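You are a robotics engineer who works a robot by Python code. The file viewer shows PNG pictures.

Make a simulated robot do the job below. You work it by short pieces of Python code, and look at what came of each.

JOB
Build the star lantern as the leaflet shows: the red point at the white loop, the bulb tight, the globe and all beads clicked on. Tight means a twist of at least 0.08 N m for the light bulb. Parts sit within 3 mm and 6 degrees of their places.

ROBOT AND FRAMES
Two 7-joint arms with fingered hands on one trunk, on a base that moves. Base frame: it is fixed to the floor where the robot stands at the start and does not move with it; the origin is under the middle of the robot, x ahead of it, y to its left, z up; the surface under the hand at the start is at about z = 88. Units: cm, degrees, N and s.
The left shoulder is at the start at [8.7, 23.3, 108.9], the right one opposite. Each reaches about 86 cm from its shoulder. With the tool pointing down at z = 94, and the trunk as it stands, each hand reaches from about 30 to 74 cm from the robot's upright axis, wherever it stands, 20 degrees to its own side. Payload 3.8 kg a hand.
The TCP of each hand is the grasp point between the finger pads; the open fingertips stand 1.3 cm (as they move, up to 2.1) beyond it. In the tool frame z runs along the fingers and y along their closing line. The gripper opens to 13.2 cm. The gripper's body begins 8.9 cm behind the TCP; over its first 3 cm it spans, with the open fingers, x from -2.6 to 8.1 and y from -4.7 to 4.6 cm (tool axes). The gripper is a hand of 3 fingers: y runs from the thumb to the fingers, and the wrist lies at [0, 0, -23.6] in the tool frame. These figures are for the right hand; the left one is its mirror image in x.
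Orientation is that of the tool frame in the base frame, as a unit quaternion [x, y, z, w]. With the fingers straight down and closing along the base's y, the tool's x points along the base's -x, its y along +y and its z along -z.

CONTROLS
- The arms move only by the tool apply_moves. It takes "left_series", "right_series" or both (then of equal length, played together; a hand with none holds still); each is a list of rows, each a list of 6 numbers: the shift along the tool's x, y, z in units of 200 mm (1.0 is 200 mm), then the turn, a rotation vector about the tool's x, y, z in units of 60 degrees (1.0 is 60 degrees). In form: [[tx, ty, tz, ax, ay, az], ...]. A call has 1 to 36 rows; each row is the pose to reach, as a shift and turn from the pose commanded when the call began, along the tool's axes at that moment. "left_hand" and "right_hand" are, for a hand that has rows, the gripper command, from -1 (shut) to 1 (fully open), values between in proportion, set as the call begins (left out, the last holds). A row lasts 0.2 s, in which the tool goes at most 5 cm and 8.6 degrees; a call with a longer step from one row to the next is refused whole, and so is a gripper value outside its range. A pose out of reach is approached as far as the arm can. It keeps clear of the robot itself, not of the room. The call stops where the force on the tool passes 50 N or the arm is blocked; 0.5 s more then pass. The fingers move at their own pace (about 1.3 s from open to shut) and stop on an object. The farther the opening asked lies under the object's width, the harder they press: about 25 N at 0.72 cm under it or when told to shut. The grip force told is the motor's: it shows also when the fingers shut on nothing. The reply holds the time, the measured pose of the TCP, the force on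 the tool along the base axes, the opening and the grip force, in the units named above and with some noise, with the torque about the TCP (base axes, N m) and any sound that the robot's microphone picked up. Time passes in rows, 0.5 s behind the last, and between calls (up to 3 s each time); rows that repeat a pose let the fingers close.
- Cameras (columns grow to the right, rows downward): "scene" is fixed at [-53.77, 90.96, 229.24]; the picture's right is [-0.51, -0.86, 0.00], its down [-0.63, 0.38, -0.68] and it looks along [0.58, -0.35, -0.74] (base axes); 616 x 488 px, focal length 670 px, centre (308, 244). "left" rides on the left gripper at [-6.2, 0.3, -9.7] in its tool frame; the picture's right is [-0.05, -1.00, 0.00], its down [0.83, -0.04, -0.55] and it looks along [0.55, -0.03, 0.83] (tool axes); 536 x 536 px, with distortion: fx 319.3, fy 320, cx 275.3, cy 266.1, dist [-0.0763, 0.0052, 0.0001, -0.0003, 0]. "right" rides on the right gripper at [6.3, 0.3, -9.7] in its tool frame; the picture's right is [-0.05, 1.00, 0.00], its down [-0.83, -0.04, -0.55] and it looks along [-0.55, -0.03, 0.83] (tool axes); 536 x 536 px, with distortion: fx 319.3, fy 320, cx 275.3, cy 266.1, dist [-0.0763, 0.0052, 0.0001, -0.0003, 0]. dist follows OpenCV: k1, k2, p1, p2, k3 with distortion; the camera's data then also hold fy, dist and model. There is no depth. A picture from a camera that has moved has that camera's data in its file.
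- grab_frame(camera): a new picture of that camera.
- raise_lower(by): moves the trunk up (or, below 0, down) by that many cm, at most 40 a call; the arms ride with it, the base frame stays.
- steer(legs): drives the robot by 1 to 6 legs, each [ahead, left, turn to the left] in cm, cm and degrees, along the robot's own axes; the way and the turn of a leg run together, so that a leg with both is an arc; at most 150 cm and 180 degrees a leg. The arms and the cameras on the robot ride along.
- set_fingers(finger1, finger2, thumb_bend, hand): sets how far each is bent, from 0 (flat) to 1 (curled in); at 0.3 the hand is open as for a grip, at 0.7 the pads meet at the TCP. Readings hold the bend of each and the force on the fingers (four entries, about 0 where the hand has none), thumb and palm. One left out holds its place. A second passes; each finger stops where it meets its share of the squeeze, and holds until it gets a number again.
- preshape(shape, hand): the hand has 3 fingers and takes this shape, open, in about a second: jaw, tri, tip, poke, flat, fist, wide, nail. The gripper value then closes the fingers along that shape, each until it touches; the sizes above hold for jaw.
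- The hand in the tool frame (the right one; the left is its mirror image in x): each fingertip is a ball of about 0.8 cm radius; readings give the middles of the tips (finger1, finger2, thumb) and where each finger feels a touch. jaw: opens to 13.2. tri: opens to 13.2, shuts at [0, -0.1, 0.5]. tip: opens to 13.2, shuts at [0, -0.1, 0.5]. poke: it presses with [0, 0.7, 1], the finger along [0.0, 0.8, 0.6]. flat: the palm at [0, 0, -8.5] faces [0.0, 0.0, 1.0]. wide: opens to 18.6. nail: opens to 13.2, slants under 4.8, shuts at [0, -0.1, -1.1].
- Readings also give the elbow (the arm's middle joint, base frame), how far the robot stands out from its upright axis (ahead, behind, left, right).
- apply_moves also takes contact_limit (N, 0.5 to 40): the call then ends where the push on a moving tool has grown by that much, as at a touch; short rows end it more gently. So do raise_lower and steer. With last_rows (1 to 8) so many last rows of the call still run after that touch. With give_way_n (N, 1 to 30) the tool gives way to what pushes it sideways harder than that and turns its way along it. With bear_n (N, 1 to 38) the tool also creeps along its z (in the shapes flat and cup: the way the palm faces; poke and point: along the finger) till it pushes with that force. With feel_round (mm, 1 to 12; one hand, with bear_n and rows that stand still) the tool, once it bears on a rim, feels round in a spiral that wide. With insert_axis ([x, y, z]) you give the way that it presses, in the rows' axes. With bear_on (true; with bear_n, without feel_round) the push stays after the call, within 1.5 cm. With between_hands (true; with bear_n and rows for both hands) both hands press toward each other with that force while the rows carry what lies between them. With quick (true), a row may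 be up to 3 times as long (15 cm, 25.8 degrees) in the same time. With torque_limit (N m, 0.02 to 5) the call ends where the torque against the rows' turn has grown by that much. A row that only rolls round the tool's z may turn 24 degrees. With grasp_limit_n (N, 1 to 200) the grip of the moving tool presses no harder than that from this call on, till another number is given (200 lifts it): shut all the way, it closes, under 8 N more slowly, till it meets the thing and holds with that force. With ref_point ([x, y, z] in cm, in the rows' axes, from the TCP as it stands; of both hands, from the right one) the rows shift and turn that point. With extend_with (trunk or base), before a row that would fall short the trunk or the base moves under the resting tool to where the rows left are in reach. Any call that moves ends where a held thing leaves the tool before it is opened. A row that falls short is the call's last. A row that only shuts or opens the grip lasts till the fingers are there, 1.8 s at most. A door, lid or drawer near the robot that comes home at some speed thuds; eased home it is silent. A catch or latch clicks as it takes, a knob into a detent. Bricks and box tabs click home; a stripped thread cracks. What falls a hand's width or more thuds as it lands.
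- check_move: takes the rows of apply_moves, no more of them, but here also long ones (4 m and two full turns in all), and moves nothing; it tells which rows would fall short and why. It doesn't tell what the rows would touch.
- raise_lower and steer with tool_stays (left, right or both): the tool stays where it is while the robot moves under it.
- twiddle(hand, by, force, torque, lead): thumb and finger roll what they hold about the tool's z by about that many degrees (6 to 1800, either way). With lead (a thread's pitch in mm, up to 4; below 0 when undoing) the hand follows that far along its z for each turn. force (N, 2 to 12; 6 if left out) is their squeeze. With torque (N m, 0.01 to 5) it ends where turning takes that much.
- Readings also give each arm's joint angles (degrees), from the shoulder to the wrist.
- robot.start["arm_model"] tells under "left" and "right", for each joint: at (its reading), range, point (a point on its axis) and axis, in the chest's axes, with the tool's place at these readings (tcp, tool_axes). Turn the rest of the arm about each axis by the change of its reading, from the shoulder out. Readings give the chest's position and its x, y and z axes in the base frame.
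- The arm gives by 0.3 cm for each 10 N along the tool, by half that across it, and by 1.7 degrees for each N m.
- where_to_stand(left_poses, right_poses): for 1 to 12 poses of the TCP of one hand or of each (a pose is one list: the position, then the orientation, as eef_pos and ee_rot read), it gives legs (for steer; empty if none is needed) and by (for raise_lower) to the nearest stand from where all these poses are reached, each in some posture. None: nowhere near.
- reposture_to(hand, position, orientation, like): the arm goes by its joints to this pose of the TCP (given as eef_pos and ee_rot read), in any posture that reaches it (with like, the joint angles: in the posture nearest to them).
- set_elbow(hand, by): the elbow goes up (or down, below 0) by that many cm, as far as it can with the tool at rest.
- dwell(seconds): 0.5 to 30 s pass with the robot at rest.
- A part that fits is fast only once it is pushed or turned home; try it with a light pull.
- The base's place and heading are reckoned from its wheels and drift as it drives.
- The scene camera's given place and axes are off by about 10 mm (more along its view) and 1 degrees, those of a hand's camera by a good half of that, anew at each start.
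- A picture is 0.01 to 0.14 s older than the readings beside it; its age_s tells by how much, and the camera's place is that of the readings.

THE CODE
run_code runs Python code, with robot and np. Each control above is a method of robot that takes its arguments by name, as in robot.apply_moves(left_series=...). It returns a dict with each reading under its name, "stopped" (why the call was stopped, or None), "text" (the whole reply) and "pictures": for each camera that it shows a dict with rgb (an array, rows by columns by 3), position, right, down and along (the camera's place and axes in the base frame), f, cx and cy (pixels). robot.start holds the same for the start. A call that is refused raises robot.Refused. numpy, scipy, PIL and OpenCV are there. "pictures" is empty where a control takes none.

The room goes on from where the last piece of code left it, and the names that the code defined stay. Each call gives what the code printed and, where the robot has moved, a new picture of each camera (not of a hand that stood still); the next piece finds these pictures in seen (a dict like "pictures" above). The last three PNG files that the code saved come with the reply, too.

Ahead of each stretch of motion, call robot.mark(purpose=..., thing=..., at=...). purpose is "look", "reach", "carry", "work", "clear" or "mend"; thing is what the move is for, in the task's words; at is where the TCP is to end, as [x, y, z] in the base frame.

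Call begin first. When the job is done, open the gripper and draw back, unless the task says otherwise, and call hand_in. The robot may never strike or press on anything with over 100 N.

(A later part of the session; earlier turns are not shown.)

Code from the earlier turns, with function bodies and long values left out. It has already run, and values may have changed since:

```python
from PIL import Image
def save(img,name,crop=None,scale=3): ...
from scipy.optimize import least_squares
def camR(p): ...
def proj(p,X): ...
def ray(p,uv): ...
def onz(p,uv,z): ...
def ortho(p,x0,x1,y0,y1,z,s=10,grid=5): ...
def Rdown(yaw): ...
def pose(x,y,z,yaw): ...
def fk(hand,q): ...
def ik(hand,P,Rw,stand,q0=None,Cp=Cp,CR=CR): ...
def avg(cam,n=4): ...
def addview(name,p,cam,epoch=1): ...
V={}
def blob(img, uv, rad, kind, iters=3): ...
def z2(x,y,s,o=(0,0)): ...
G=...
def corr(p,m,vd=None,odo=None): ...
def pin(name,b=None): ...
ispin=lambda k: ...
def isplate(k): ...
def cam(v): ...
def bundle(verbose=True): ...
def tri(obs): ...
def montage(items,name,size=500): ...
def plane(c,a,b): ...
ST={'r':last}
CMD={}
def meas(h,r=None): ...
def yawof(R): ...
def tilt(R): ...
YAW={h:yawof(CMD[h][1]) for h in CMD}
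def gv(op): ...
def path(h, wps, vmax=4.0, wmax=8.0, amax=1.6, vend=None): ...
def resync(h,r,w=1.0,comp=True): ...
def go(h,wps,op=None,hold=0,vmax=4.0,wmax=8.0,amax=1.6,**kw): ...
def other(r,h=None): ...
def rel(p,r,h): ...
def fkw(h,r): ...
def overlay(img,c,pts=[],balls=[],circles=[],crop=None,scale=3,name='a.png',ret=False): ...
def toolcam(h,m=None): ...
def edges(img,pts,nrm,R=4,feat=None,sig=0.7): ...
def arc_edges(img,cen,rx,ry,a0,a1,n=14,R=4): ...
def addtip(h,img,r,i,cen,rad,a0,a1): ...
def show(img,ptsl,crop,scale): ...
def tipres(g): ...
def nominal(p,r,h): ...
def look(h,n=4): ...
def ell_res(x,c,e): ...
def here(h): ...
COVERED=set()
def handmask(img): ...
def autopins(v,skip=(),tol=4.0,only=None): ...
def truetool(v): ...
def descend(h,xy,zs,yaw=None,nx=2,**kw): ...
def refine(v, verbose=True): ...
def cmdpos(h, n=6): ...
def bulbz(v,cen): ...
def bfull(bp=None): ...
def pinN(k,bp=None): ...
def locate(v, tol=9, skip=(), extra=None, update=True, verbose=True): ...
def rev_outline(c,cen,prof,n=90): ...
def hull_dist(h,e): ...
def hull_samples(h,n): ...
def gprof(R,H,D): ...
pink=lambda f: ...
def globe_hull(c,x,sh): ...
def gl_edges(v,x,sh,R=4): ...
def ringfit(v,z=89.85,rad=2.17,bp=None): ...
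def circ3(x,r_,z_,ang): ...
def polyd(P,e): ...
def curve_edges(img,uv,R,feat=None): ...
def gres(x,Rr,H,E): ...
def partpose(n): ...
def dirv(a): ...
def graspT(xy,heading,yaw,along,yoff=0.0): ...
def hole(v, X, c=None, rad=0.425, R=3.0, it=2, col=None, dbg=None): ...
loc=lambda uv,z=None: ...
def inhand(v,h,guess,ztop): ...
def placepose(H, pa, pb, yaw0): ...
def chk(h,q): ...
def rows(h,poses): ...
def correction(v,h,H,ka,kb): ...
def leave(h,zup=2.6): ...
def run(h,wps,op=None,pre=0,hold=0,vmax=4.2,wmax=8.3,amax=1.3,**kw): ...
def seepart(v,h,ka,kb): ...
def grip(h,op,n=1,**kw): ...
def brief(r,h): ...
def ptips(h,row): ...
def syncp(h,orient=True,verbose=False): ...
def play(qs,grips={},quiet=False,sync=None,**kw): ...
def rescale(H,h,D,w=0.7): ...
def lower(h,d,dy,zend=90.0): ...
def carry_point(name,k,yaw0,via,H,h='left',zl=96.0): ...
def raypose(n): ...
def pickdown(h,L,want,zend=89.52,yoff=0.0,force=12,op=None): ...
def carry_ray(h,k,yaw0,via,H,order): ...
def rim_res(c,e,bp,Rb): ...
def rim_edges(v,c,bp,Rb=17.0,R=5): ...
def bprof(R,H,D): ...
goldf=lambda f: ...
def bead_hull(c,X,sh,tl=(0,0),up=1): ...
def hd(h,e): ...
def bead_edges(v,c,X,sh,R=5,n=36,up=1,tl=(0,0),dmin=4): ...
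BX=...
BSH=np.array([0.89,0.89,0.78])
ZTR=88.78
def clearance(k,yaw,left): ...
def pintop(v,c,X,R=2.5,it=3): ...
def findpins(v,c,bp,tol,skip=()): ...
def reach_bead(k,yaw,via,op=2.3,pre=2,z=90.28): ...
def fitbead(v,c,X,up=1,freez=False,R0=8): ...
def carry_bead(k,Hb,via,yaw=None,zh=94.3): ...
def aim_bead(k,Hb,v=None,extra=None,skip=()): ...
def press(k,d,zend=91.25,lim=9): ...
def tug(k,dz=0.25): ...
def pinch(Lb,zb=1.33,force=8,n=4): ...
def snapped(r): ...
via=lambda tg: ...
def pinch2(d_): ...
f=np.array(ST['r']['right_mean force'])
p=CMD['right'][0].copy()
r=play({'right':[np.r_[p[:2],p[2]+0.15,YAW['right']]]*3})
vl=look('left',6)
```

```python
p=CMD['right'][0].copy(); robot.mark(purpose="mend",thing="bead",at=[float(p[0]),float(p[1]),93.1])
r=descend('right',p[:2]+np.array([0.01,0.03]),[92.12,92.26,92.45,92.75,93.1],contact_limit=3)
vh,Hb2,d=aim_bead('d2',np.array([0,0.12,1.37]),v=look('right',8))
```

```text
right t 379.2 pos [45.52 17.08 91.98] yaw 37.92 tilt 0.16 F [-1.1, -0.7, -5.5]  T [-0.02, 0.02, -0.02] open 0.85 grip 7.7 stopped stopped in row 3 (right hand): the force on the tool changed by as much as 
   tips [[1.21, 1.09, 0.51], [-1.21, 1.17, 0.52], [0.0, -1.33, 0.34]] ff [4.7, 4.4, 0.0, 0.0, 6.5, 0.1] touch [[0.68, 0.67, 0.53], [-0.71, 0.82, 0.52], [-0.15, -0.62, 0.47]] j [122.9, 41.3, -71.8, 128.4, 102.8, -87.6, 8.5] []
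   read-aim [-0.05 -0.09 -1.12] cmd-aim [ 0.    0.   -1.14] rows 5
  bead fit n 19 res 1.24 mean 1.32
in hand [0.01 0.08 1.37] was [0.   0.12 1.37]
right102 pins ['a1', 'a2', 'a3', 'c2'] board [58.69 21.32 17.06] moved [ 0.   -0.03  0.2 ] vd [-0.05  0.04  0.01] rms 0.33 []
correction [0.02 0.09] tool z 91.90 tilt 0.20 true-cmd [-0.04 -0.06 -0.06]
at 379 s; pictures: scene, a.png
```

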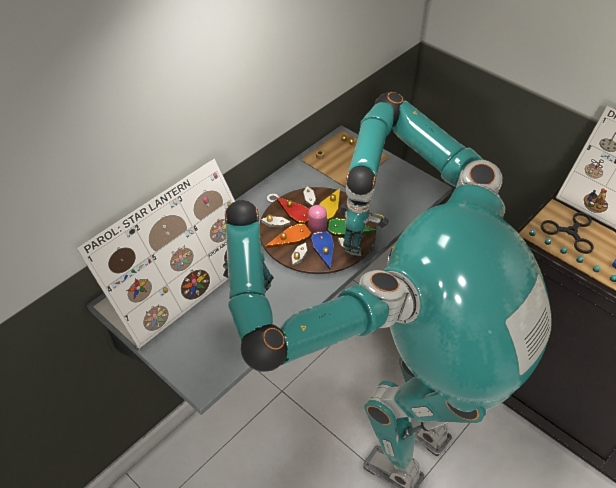

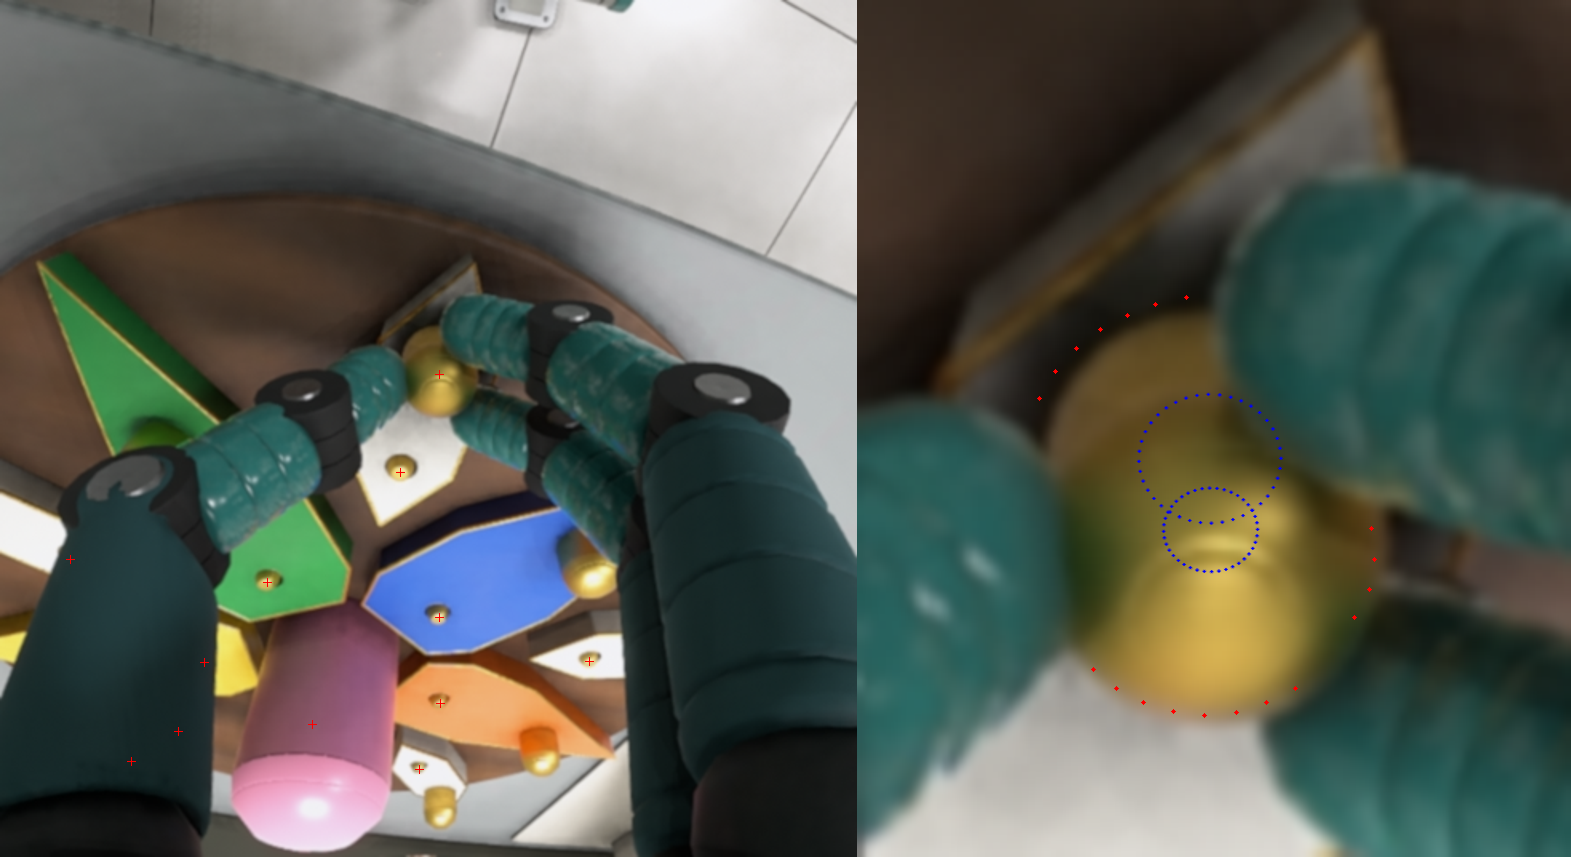

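```python
p=CMD['right'][0].copy(); print(p)
robot.mark(purpose="clear",thing="bead",at=[float(x) for x in p])
r=play({'right':[np.r_[p,YAW['right']]]*2},{'right':gv(2.3)})
v=look('right',8); locate(v,tol=7,skip=['d2'],update=False)
t,R=truetool(v); P=pinN('d2',v['bp']); print('pin in tool',R.inv().apply(P-t))
for z in (90.2,90.3,90.4,90.5,90.6):
    X,e=fitbead(v,cam(v),np.r_[P[:2],z]); print(z,'offset from pin in tool',R.inv().apply(X-P)[:2],'in tool',R.inv().apply(X-t))
a=overlay(v['p']['rgb'],cam(v),circles=[(P,0.25),(P-[0,0,0.85],0.85)],crop=(215,165,335,285),scale=8,ret=True); Image.fromarray(a).save('a.png')
```

```text
[45.57 17.18 91.96]
right t 381.2 pos [45.53 17.1  91.99] yaw 37.92 tilt 0.26 F [-0.1, 0.5, 0.1]  T [0.02, 0.0, 0.01] open 2.22 grip 0.2 stopped 
   tips [[1.19, 1.91, 0.5], [-1.18, 1.86, 0.57], [-0.03, -2.14, 0.37]] ff [0.0, 0.1, 0.0, 0.1, 0.0, 0.1] touch None j [122.9, 41.3, -71.7, 128.4, 102.7, -87.7, 8.5] []
   read-aim [-0.04 -0.08  0.03] cmd-aim [-0.01  0.    0.02] rows 2
right103 pins ['a1', 'a2', 'a3', 'c2'] board [58.62 21.27 17.01] moved [-0.07 -0.07  0.07] vd [-0.01  0.01  0.  ] rms 0.20 []
pin in tool [0.04 0.15 0.79]
  bead fit n 40 res 0.97 mean 0.96
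90.2 offset from pin in tool [-0.11 -0.02] in tool [-0.07  0.13  1.75]
  bead fit n 40 res 0.83 mean 0.69
90.3 offset from pin in tool [-0.06 -0.02] in tool [-0.02  0.13  1.65]
  bead fit n 40 res 0.72 mean 0.48
90.4 offset from pin in tool [-0.01 -0.01] in tool [0.02 0.14 1.55]
  bead fit n 40 res 0.64 mean 0.30
90.5 offset from pin in tool [ 0.03 -0.01] in tool [0.07 0.14 1.45]
  bead fit n 40 res 0.60 mean 0.10
90.6 offset from pin in tool [ 0.08 -0.01] in tool [0.12 0.14 1.35]
at 381 s; pictures: scene, right, a.png
```

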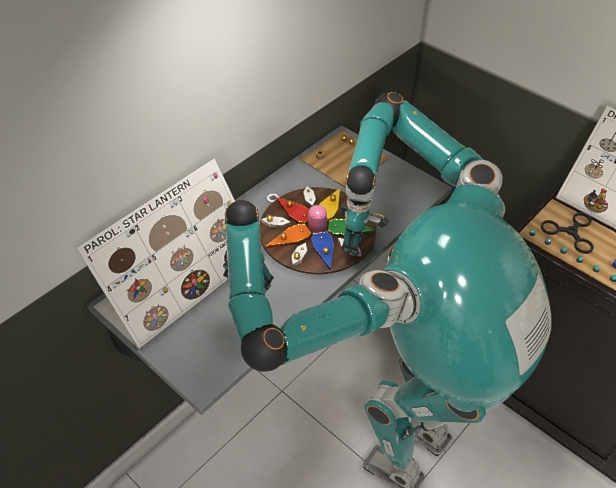

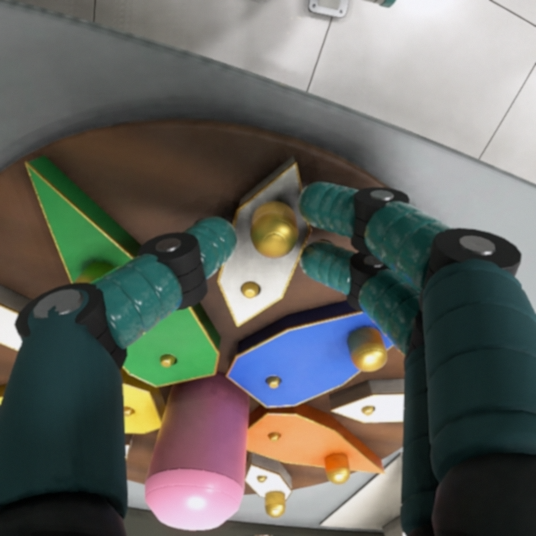

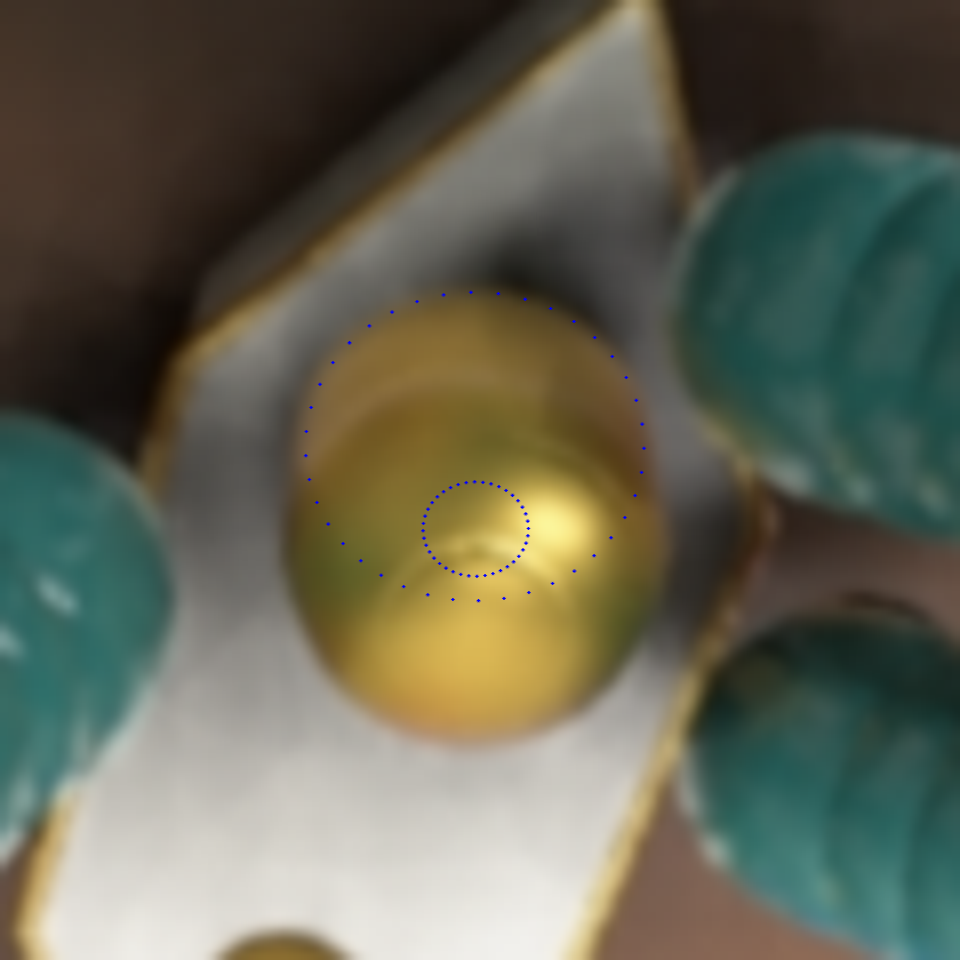

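```python
def beadz(v,k,z0=90.35):
    P=pinN(k,v['bp']); c=cam(v); z=z0
    for R_ in (5,3,3):
        e=bead_edges(v,c,np.r_[P[:2],z],BSH,R=R_,up=1,n=40)
        f=lambda x:hd(bead_hull(c,np.r_[P[:2],x[0]],BSH,up=1),e)
        J=lambda x:((f(x+0.01)-f(x))/0.01)[:,None]
        s=least_squares(f,[z],J,loss='soft_l1',f_scale=.7); z=s.x[0]
    return z,len(e),np.abs(s.fun).mean(),e
ims=[]
for nm,ks in [('right97',['d2','b2','b1','d0']),('right103',['d2','b2','b1','d0']),('right88',['b0','b1']),('right79',['b0']),('right70',['b4','b0'])]:
    for k in ks:
        try:
            z,n,res,e=beadz(V[nm],k); print(nm,k,'z %.2f n %d res %.2f'%(z,n,res))
            u=proj(cam(V[nm]),pinN(k,V[nm]['bp']))[0].astype(int)
            ims.append(np.array(Image.fromarray(show(V[nm]['p']['rgb'],[e],(u[0]-40,u[1]-40,u[0]+40,u[1]+40),4))))
        except Exception as ex: print(nm,k,ex)
while len(ims)%5: ims.append(np.zeros_like(ims[0]))
Image.fromarray(np.vstack([np.hstack(ims[i:i+5]) for i in range(0,len(ims),5)])).save('a.png')
```

```text
right97 d2 z 90.54 n 40 res 0.81
right97 b2 z 90.46 n 28 res 0.46
right97 b1 z 90.48 n 40 res 0.54
right97 d0 z 90.55 n 40 res 0.47
right103 d2 z 90.46 n 40 res 0.70
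right103 b2 z 90.45 n 26 res 0.49
right103 b1 z 90.48 n 40 res 0.56
right103 d0 z 90.56 n 40 res 0.44
right88 b0 z 90.49 n 39 res 0.59
right88 b1 z 90.33 n 34 res 0.47
right79 b0 z 90.46 n 38 res 0.41
right70 b4 z 90.50 n 40 res 0.40
right70 b0 z 90.49 n 40 res 0.59
at 381 s; pictures: a.png
```

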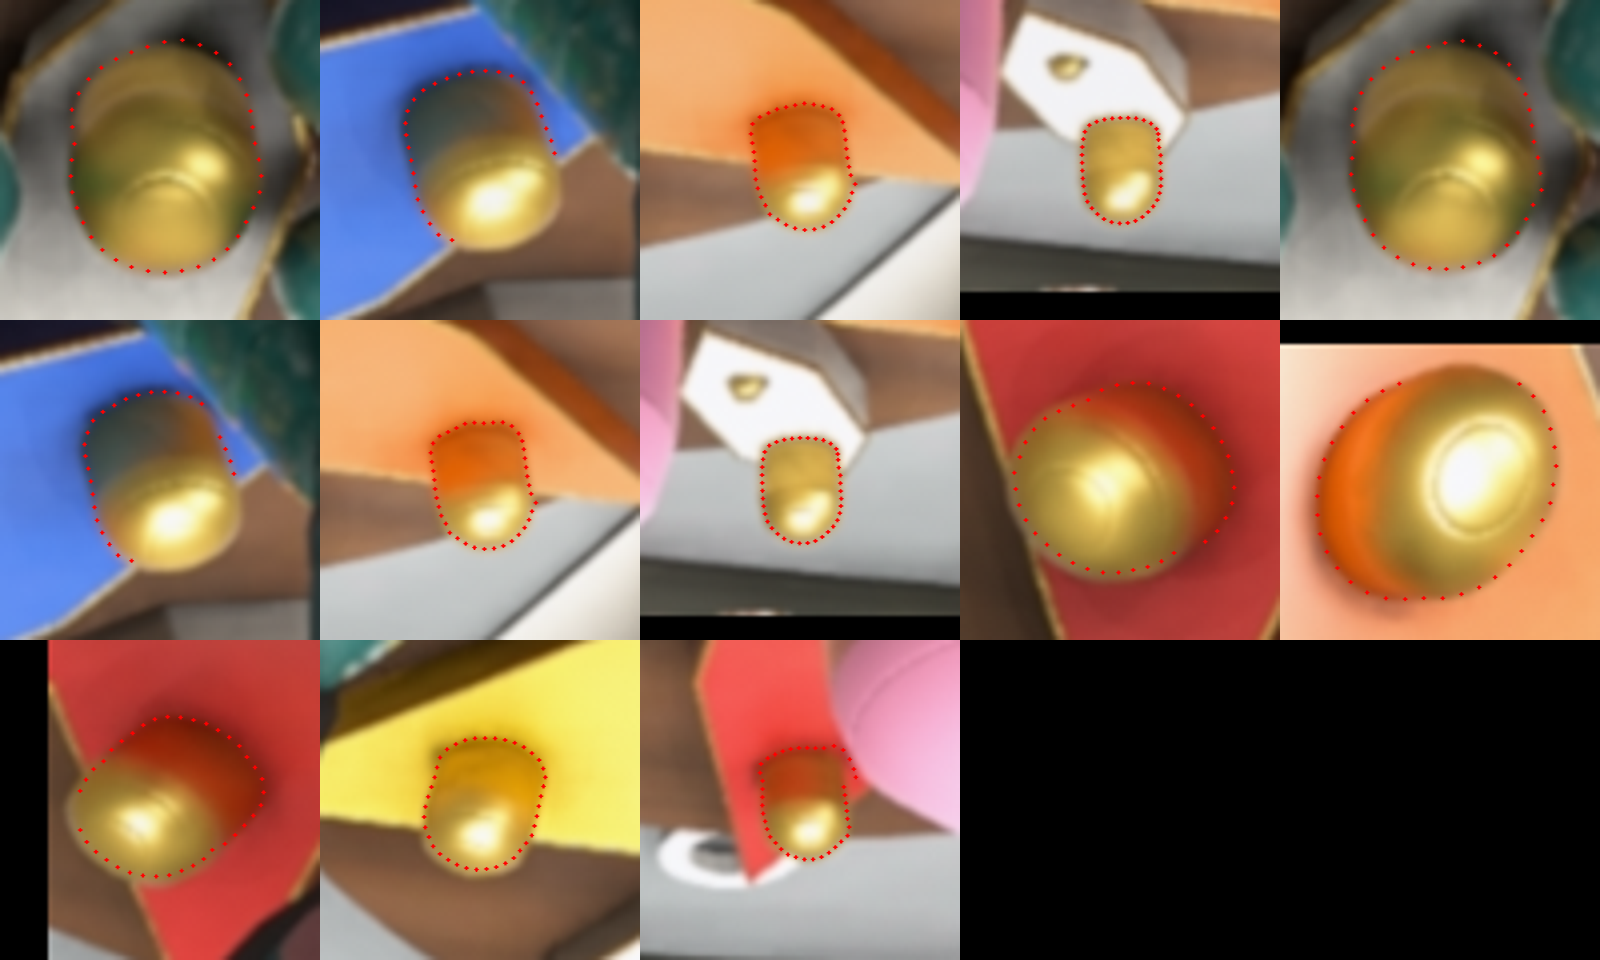

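```python
COVERED.add('d2')
v,Lb=reach_bead('B9',30,lambda tg:[(48.5,15.3,95.4,37),(tg[0]-2.9,tg[1]+1.7,94.6,30)],op=2.3,pre=0,z=90.15)
```

```text
18 rows: every row is in reach
right t 385.1 pos [85.72 -7.91 90.16] yaw 30.02 tilt 0.41 F [-0.2, 0.1, -0.1]  T [0.01, 0.03, -0.01] open 2.23 grip 0.2 stopped 
   tips [[1.19, 1.91, 0.5], [-1.18, 1.86, 0.57], [-0.03, -2.14, 0.37]] ff [0.0, 0.0, 0.0, 0.0, 0.1, 0.0] touch None j [101.6, 78.0, -68.9, 78.1, 96.0, -92.1, -73.8] []
   read-aim [ 0.05 -0.15  0.01] cmd-aim [-0.    0.   -0.04] rows 18
  bead fit n 40 res 1.06 mean 0.28
bead B9 [85.64 -7.6  88.78] moved [0.06 0.02] in tool [-0.12  0.32  1.37]
at 385 s; pictures: scene, right, a.png
```

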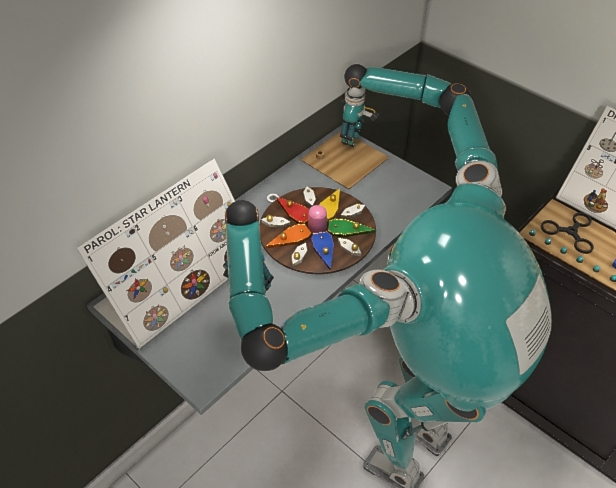

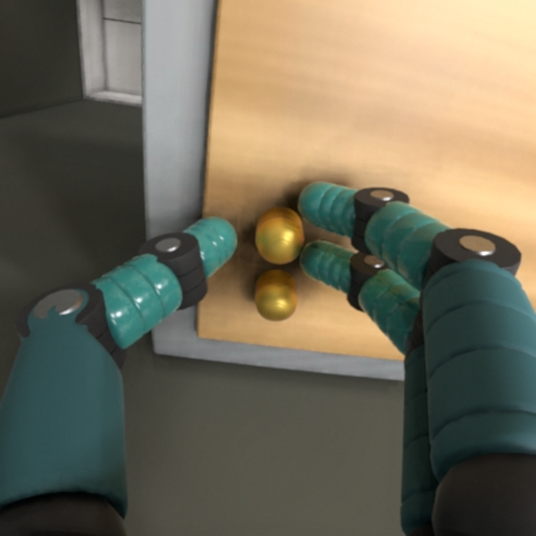

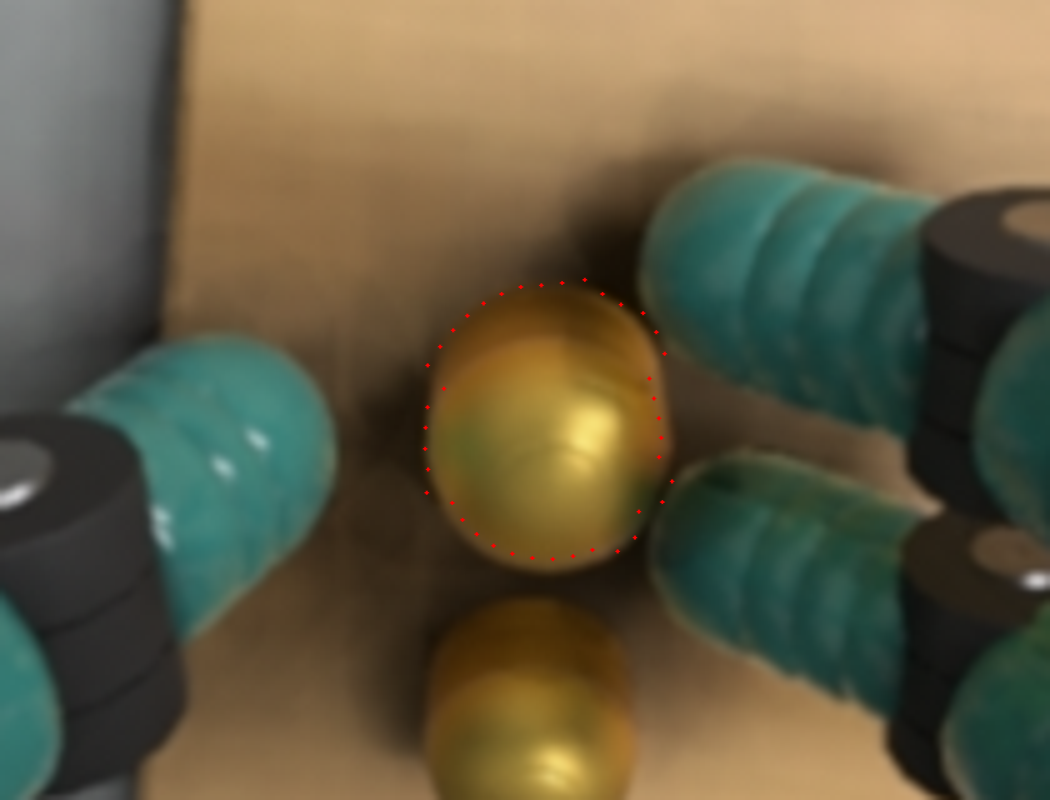

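```python
v,Hb=pinch2(np.array([-0.11,0.16,0.0]))
```

```text
right t 386.4 pos [85.7  -7.67 89.98] yaw 30.02 tilt 0.32 F [0.6, 0.1, 0.1] [-0.1, 0.12, 0.36] T [0.03, 0.0, 0.03] open 0.89 grip 8.0 stopped 
   tips [[1.24, 1.24, 0.55], [-1.22, 1.22, 0.52], [-0.06, -1.33, 0.35]] ff [3.3, 3.4, 0.0, 0.0, 6.7, 0.0] touch [[0.74, 0.89, 0.39], [-0.69, 0.92, 0.39], [-0.01, -0.61, 0.5]] j [101.7, 77.6, -68.9, 78.0, 95.9, -92.1, -73.6] []
   read-aim [ 0.02 -0.1  -0.13] cmd-aim [ 0.02 -0.05 -0.01] rows 4
  bead fit n 20 res 0.75 mean 0.26
in hand [-0.03  0.12  1.24]
at 386 s; pictures: scene, right, b.png
```

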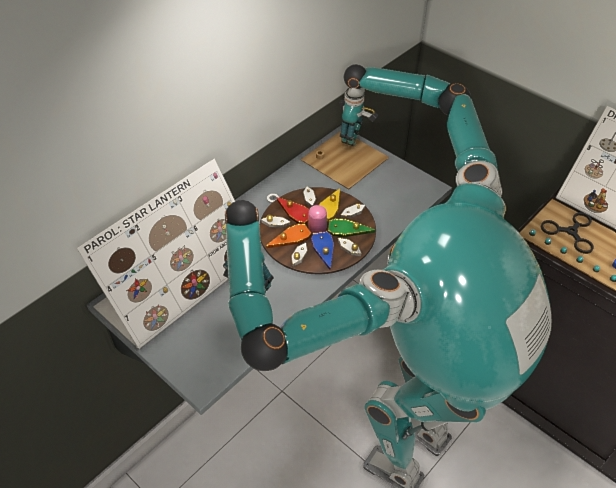

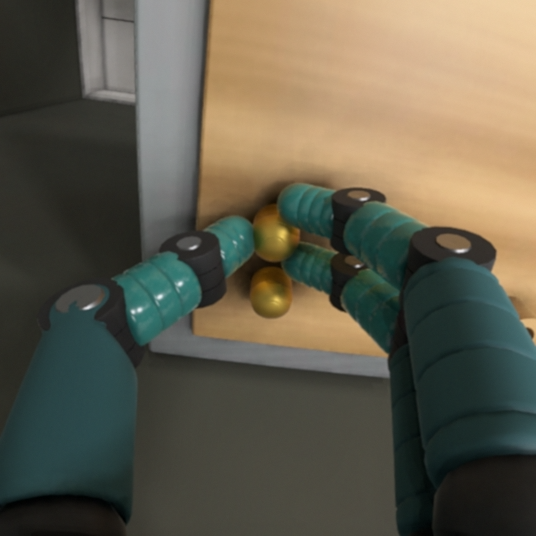

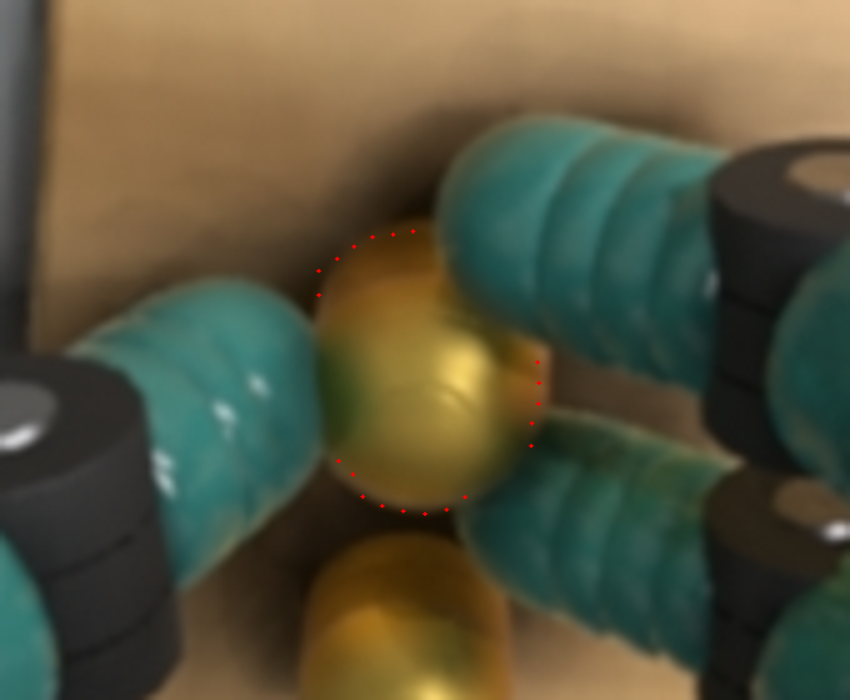

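```python
X10,e=fitbead(v,cam(v),np.r_[BX['B10'],ZTR]); print('B10',X10,BX['B10'])
vh,Hb,d=carry_bead('d3',np.array([-0.02,0.15,1.33]),lambda xy,yw:[(82.6,-6.0,94.8,30),(xy[0]+2.4,xy[1]-1.3,95.1,yw)],yaw=30)
```

```text
bead fit n 36 res 1.21 mean 1.12
B10 [88.13 -6.49 88.78] [88.2  -6.41]
15 rows: every row is in reach
right t 389.5 pos [58.52  7.4  94.37] yaw 30.13 tilt 0.00 F [0.2, 0.8, -0.5]  T [-0.01, 0.0, 0.01] open 0.88 grip 7.8 stopped 
   tips [[1.24, 1.24, 0.55], [-1.22, 1.22, 0.52], [-0.06, -1.33, 0.35]] ff [3.4, 3.5, 0.0, 0.0, 6.4, 0.0] touch [[0.73, 0.86, 0.34], [-0.7, 0.85, 0.41], [-0.02, -0.6, 0.48]] j [115.1, 69.7, -66.5, 127.7, 106.3, -92.9, -12.5] []
   read-aim [0.03 0.   0.07] cmd-aim [0.01 0.01 0.01] rows 15
  bead fit n 17 res 0.51 mean -0.17
in hand [-0.05  0.18  1.33] was [-0.02  0.15  1.33]
right106 pins ['d4'] board [58.55 21.32 16.88] moved [-0.15 -0.02 -0.06] vd [ 0.01  0.01 -0.01] rms 0.03 []
correction [-0.21 -0.06] tool z 94.36 tilt 0.01 true-cmd [ 0.04 -0.    0.06]
at 390 s; pictures: scene, right, a.png
```

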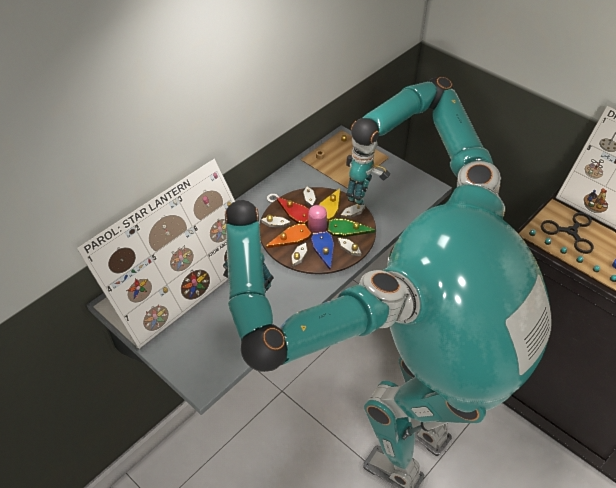

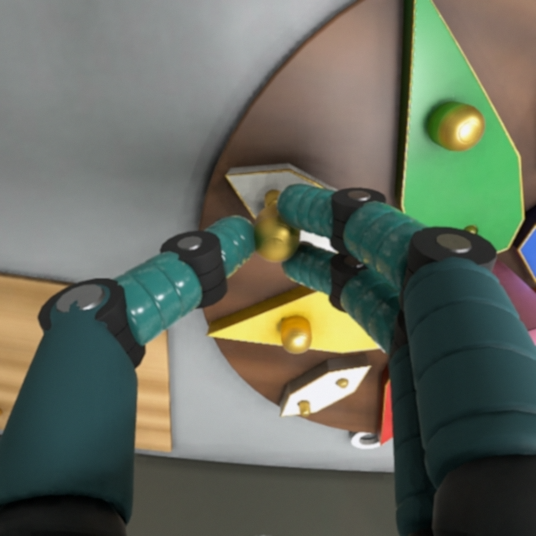

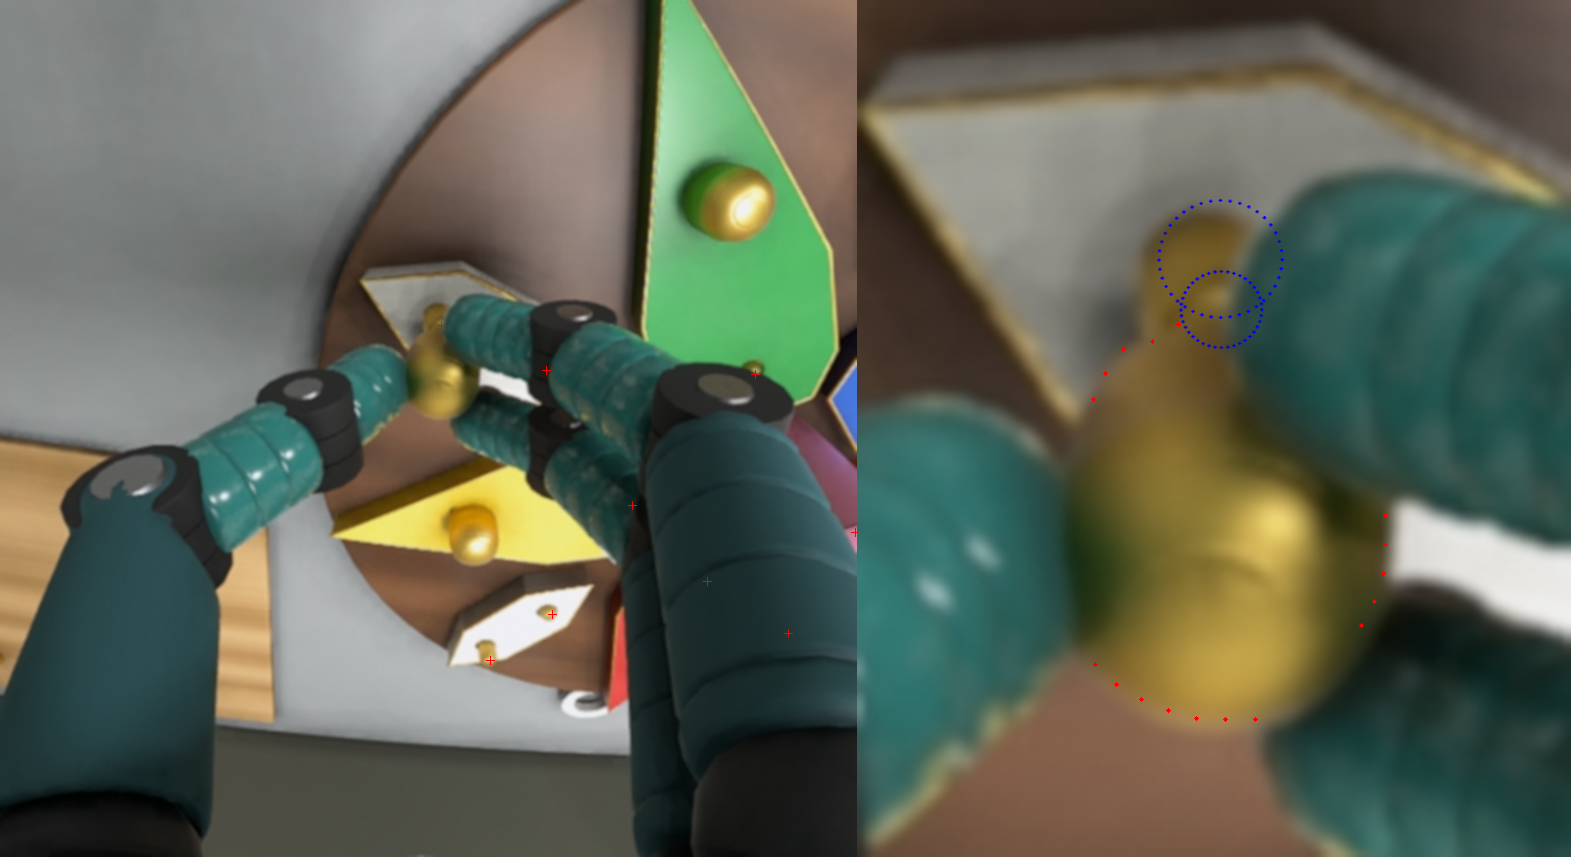

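```python
v=look('right',10); G['vd'][v['name']]=np.zeros(6); c=cam(v); t,R=truetool(v)
bp=np.array([58.68,21.35,16.9])
for k in ['b3','b4']:
    P=pinN(k,bp); X,e=fitbead(v,c,np.r_[P[:2],90.47]); print(k,'seen - nominal',(X-P)[:2])
ims=[]
for k in ['d3','c4','d4','a3']:
    P=pinN(k,bp); u=proj(c,P)[0].astype(int); print(k,proj(c,P)[0],'crop',u-20)
    ims.append(overlay(v['p']['rgb'],c,circles=[(P,0.25),(np.r_[P[:2],90.31],0.45)],crop=(u[0]-20,u[1]-20,u[0]+20,u[1]+20),scale=12,ret=True))
Image.fromarray(np.vstack([np.hstack(ims[:2]),np.hstack(ims[2:])])).save('a.png')
print('pin in tool',R.inv().apply(pinN('d3',bp)-t))
```

```text
bead fit n 40 res 0.44 mean 0.08
b3 seen - nominal [ 0.  -0.1]
  bead fit n 40 res 0.28 mean -0.05
b4 seen - nominal [-0.03 -0.1 ]
d3 [274.64 205.9 ] crop [254 185]
c4 [343.98 384.95] crop [323 364]
d4 [305.74 413.44] crop [285 393]
a3 [470.53 235.99] crop [450 215]
pin in tool [0.03 0.18 3.19]
at 390 s; pictures: a.png
```

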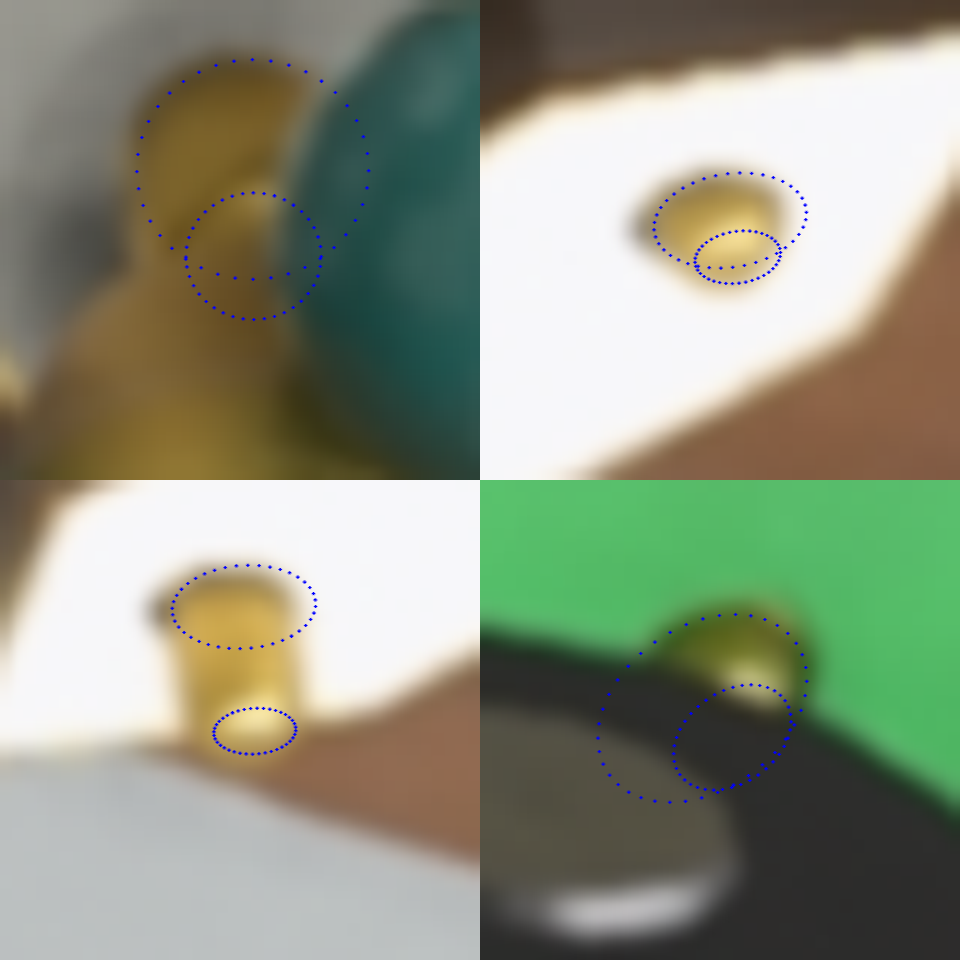

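```python
def pin_by_beads(v,k,refs,bp):
    G['vd'][v['name']]=np.zeros(6); c=cam(v); t,R=truetool(v); o=[]
    for j in refs:
        P=pinN(j,bp); X,e=fitbead(v,c,np.r_[P[:2],90.47]); o.append((X-P)[:2]); print(j,'seen - nominal',o[-1])
    P=pinN(k,bp)+np.r_[np.mean(o,0),0]; return R.inv().apply(P-t),R
def press2(k,d,hb,refs,bp,zend=91.27,lim=11):
    h='right'; z0=CMD[h][0][2]; P=pinN(k)
    robot.mark(purpose="work",thing="bead",at=[float(P[0]),float(P[1]),91.7])
    descend(h,CMD[h][0][:2]+d,[z0-0.3,z0-0.85,z0-1.3,92.8])
    v=look(h,6); L,R=pin_by_beads(v,k,refs,bp); c=R.apply([L[0]-hb[0],L[1]-hb[1],0])[:2]; print('pin in tool',L,'second correction',c)
    if np.linalg.norm(c)>0.3: return None
    r=descend(h,CMD[h][0][:2]+c,[92.62,92.35,92.12]+list(np.arange(91.95,zend-.01,-0.135)),contact_limit=lim)
    v=look(h); save(v['p']['rgb'],'a.png',(170,140,380,320),5); return r
r=press2('d3',np.array([-0.08,-0.11]),(-0.05,0.17),['b3','b4'],bp)
if r and snapped(r): print('pull',tug('d3',0.24))
```

```text
right t 390.6 pos [58.46  7.24 92.73] yaw 30.13 tilt 0.00 F [0.8, -0.1, -0.3]  T [-0.01, 0.03, -0.04] open 0.87 grip 7.9 stopped 
   tips [[1.17, 1.04, 0.55], [-1.22, 1.22, 0.52], [-0.06, -1.33, 0.35]] ff [3.4, 3.5, 0.1, 0.0, 6.5, 0.0] touch [[0.71, 0.82, 0.38], [-0.76, 0.76, 0.39], [-0.01, -0.69, 0.6]] j [113.2, 69.6, -67.3, 128.8, 104.1, -91.6, -12.1] []
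   read-aim [ 0.04 -0.06 -0.07] cmd-aim [-0.04  0.02 -0.03] rows 4
  bead fit n 40 res 0.49 mean 0.12
b3 seen - nominal [ 0.01 -0.16]
  bead fit n 40 res 0.33 mean -0.14
b4 seen - nominal [-0.07 -0.15]
pin in tool [0.01 0.15 1.56] second correction [-0.04 -0.05]
right t 392.6 pos [58.52  7.24 91.59] yaw 30.13 tilt 0.11 F [2.6, -2.1, 9.8]  T [-0.01, -0.03, 0.01] open 0.9 grip 8.3 stopped 
   tips [[1.17, 1.04, 0.55], [-1.22, 1.22, 0.52], [-0.06, -1.33, 0.35]] ff [5.3, 6.6, 0.0, 0.0, 13.6, 0.1] touch [[0.82, 0.76, 0.68], [-0.78, 0.89, 0.7], [0.19, -0.9, 0.73]] j [111.8, 69.2, -68.0, 129.4, 102.1, -90.7, -11.8] ['heard: snap']
   read-aim [ 0.18 -0.03  0.32] cmd-aim [ 0.01 -0.   -0.  ] rows 9
right t 393.5 pos [58.28  7.2  91.85] yaw 30.13 tilt 0.00 F [-1.0, -0.8, -4.3] [0.7, 0.37, -4.04] T [-0.03, 0.01, -0.03] open 0.84 grip 7.5 stopped 
   tips [[1.23, 1.22, 0.47], [-1.27, 1.25, 0.42], [-0.05, -1.14, 0.42]] ff [4.6, 5.0, 0.0, 0.0, 6.0, 0.0] touch [[0.65, 0.77, 0.41], [-0.69, 0.91, 0.47], [0.05, -0.59, 0.55]] j [112.0, 69.3, -67.8, 129.4, 102.6, -91.0, -11.7] []
   read-aim [-0.07 -0.07 -0.08] cmd-aim [ 0.01 -0.02 -0.02] rows 4
pull -4.04
at 394 s; pictures: scene, right, a.png
```

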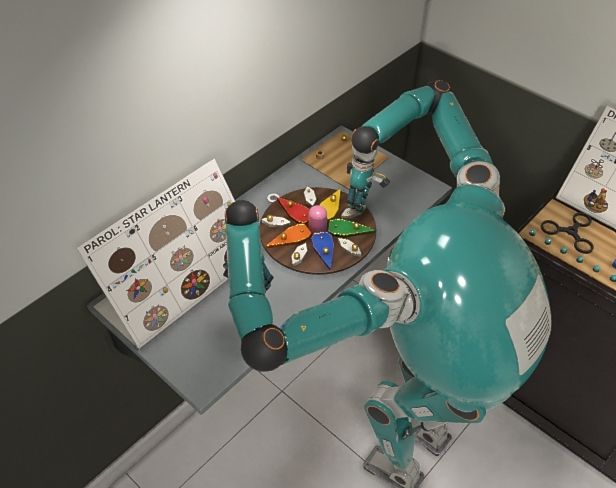

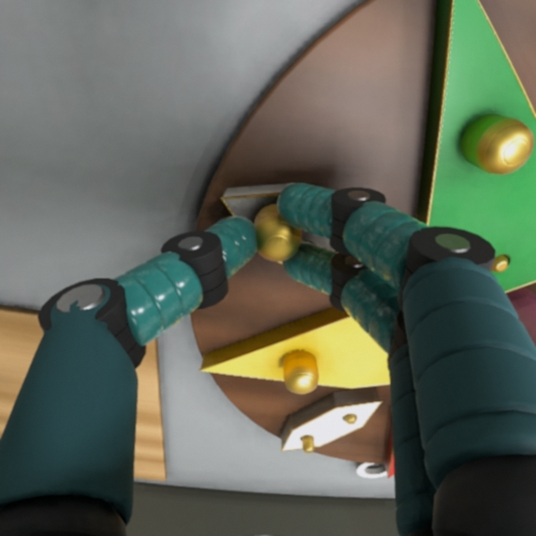

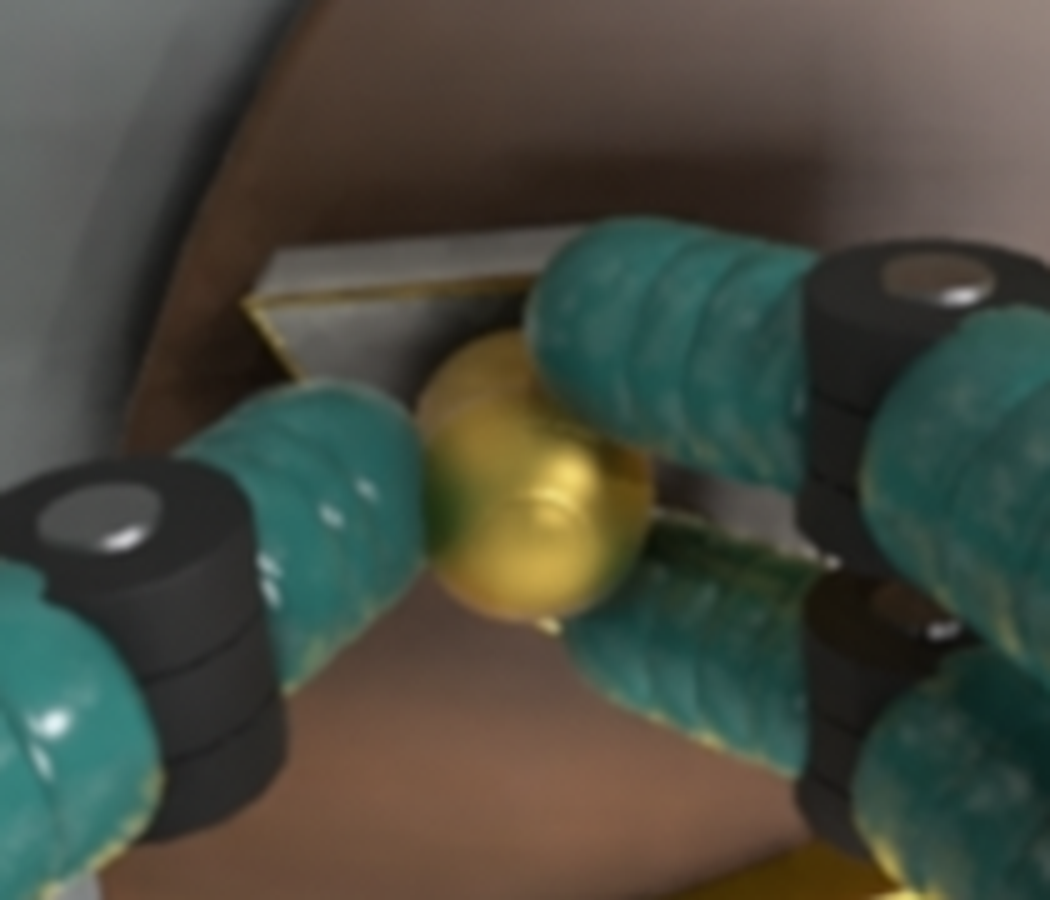

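```python
COVERED.add('d3')
vv=V['right104']; print(vv['p']['position'])
cands=[n for n in dir() if n.lower() in ('back','unproj','onplane','ray','hit','bproj','backproj','plane')]; print(cands)
def bk(c,u,z):
    s=least_squares(lambda x:proj(c,np.r_[x,z])[0]-u,c['position'][:2]+np.array([5,3])); return s.x
c=cam(vv); A=bk(c,np.array([160,357]),88.1); B=bk(c,np.array([400,379]),88.1); n=np.array([(B-A)[1],-(B-A)[0]]); n/=np.linalg.norm(n)
print(A,B,'normal heading',np.degrees(np.arctan2(n[1],n[0])),'B10 to table back edge',(A-np.array([88.15,-6.45]))@n,'B9',(A-np.array([85.7,-7.7]))@n)
s=avg('scene',6); save(s['rgb'],'a.png',(280,60,470,220),6)
```

```text
[ 80.08 -10.69  99.88]
['plane', 'ray']
[96.16 -9.73] [91.57  3.76] normal heading 18.784453985022058 B10 to table back edge 6.524828067775528 B9 9.246843935164152
at 394 s; pictures: a.png
```

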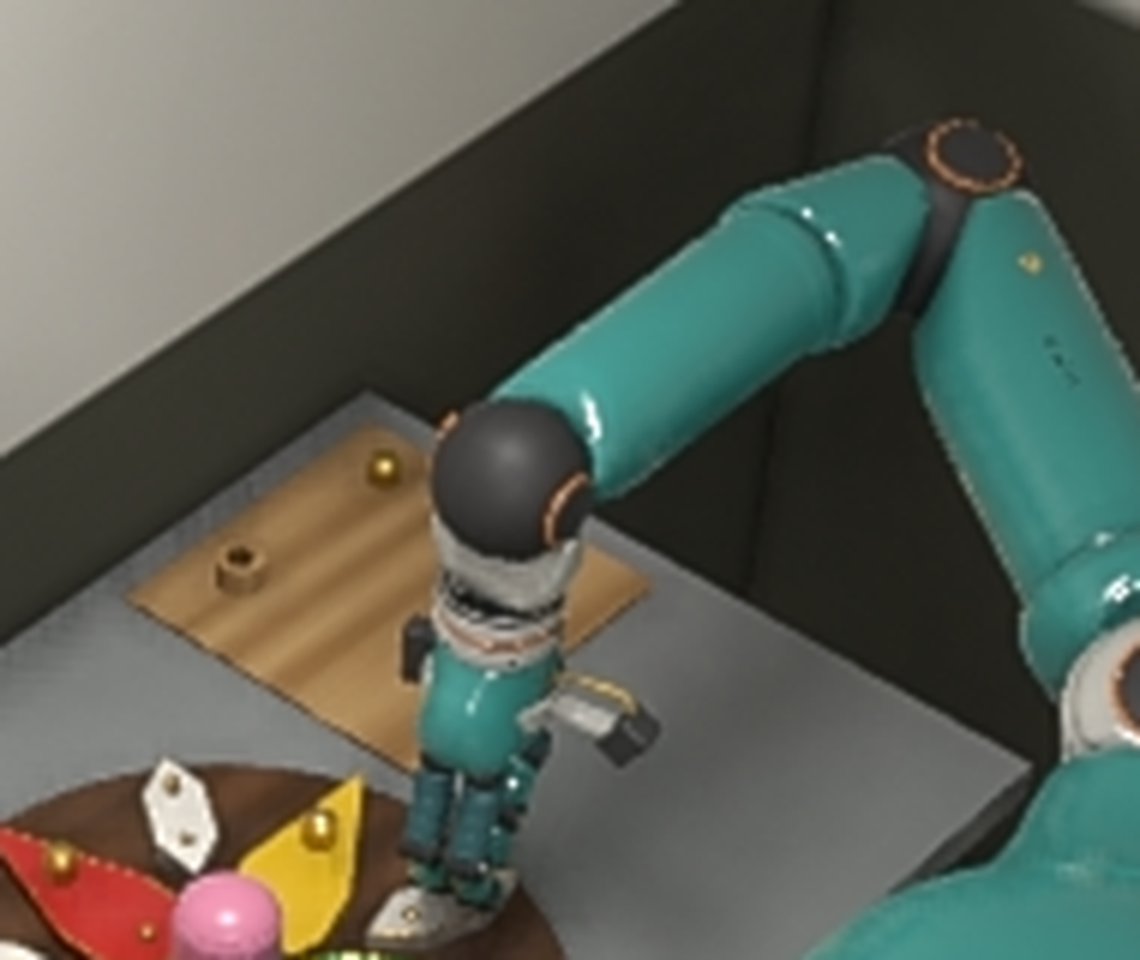

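```python
BX['B10']=np.array([88.17,-6.42])
v,Lb=reach_bead('B10',23,lambda tg:[(61.6,5.7,95.2,29),(tg[0]-3.2,tg[1]+1.5,94.4,23)],op=2.3,z=90.17)
```

```text
16 rows: every row is in reach
right t 398.8 pos [88.49 -6.6  90.17] yaw 23.18 tilt 0.16 F [-0.7, -0.3, -0.2]  T [-0.01, 0.0, 0.0] open 2.2 grip 0.0 stopped 
   tips [[1.26, 1.87, 0.62], [-1.2, 2.07, 0.59], [-0.05, -2.1, 0.41]] ff [0.2, 0.0, 0.0, 0.0, 0.0, 0.1] touch None j [103.6, 72.5, -69.4, 68.5, 94.6, -92.9, -70.9] []
   read-aim [ 0.25 -0.02  0.  ] cmd-aim [0.05 0.01 0.04] rows 16
  bead fit n 40 res 0.70 mean 0.13
bead B10 [88.33 -6.45 88.78] moved [ 0.16 -0.03] in tool [0.06 0.15 1.38]
at 399 s; pictures: scene, right, a.png
```

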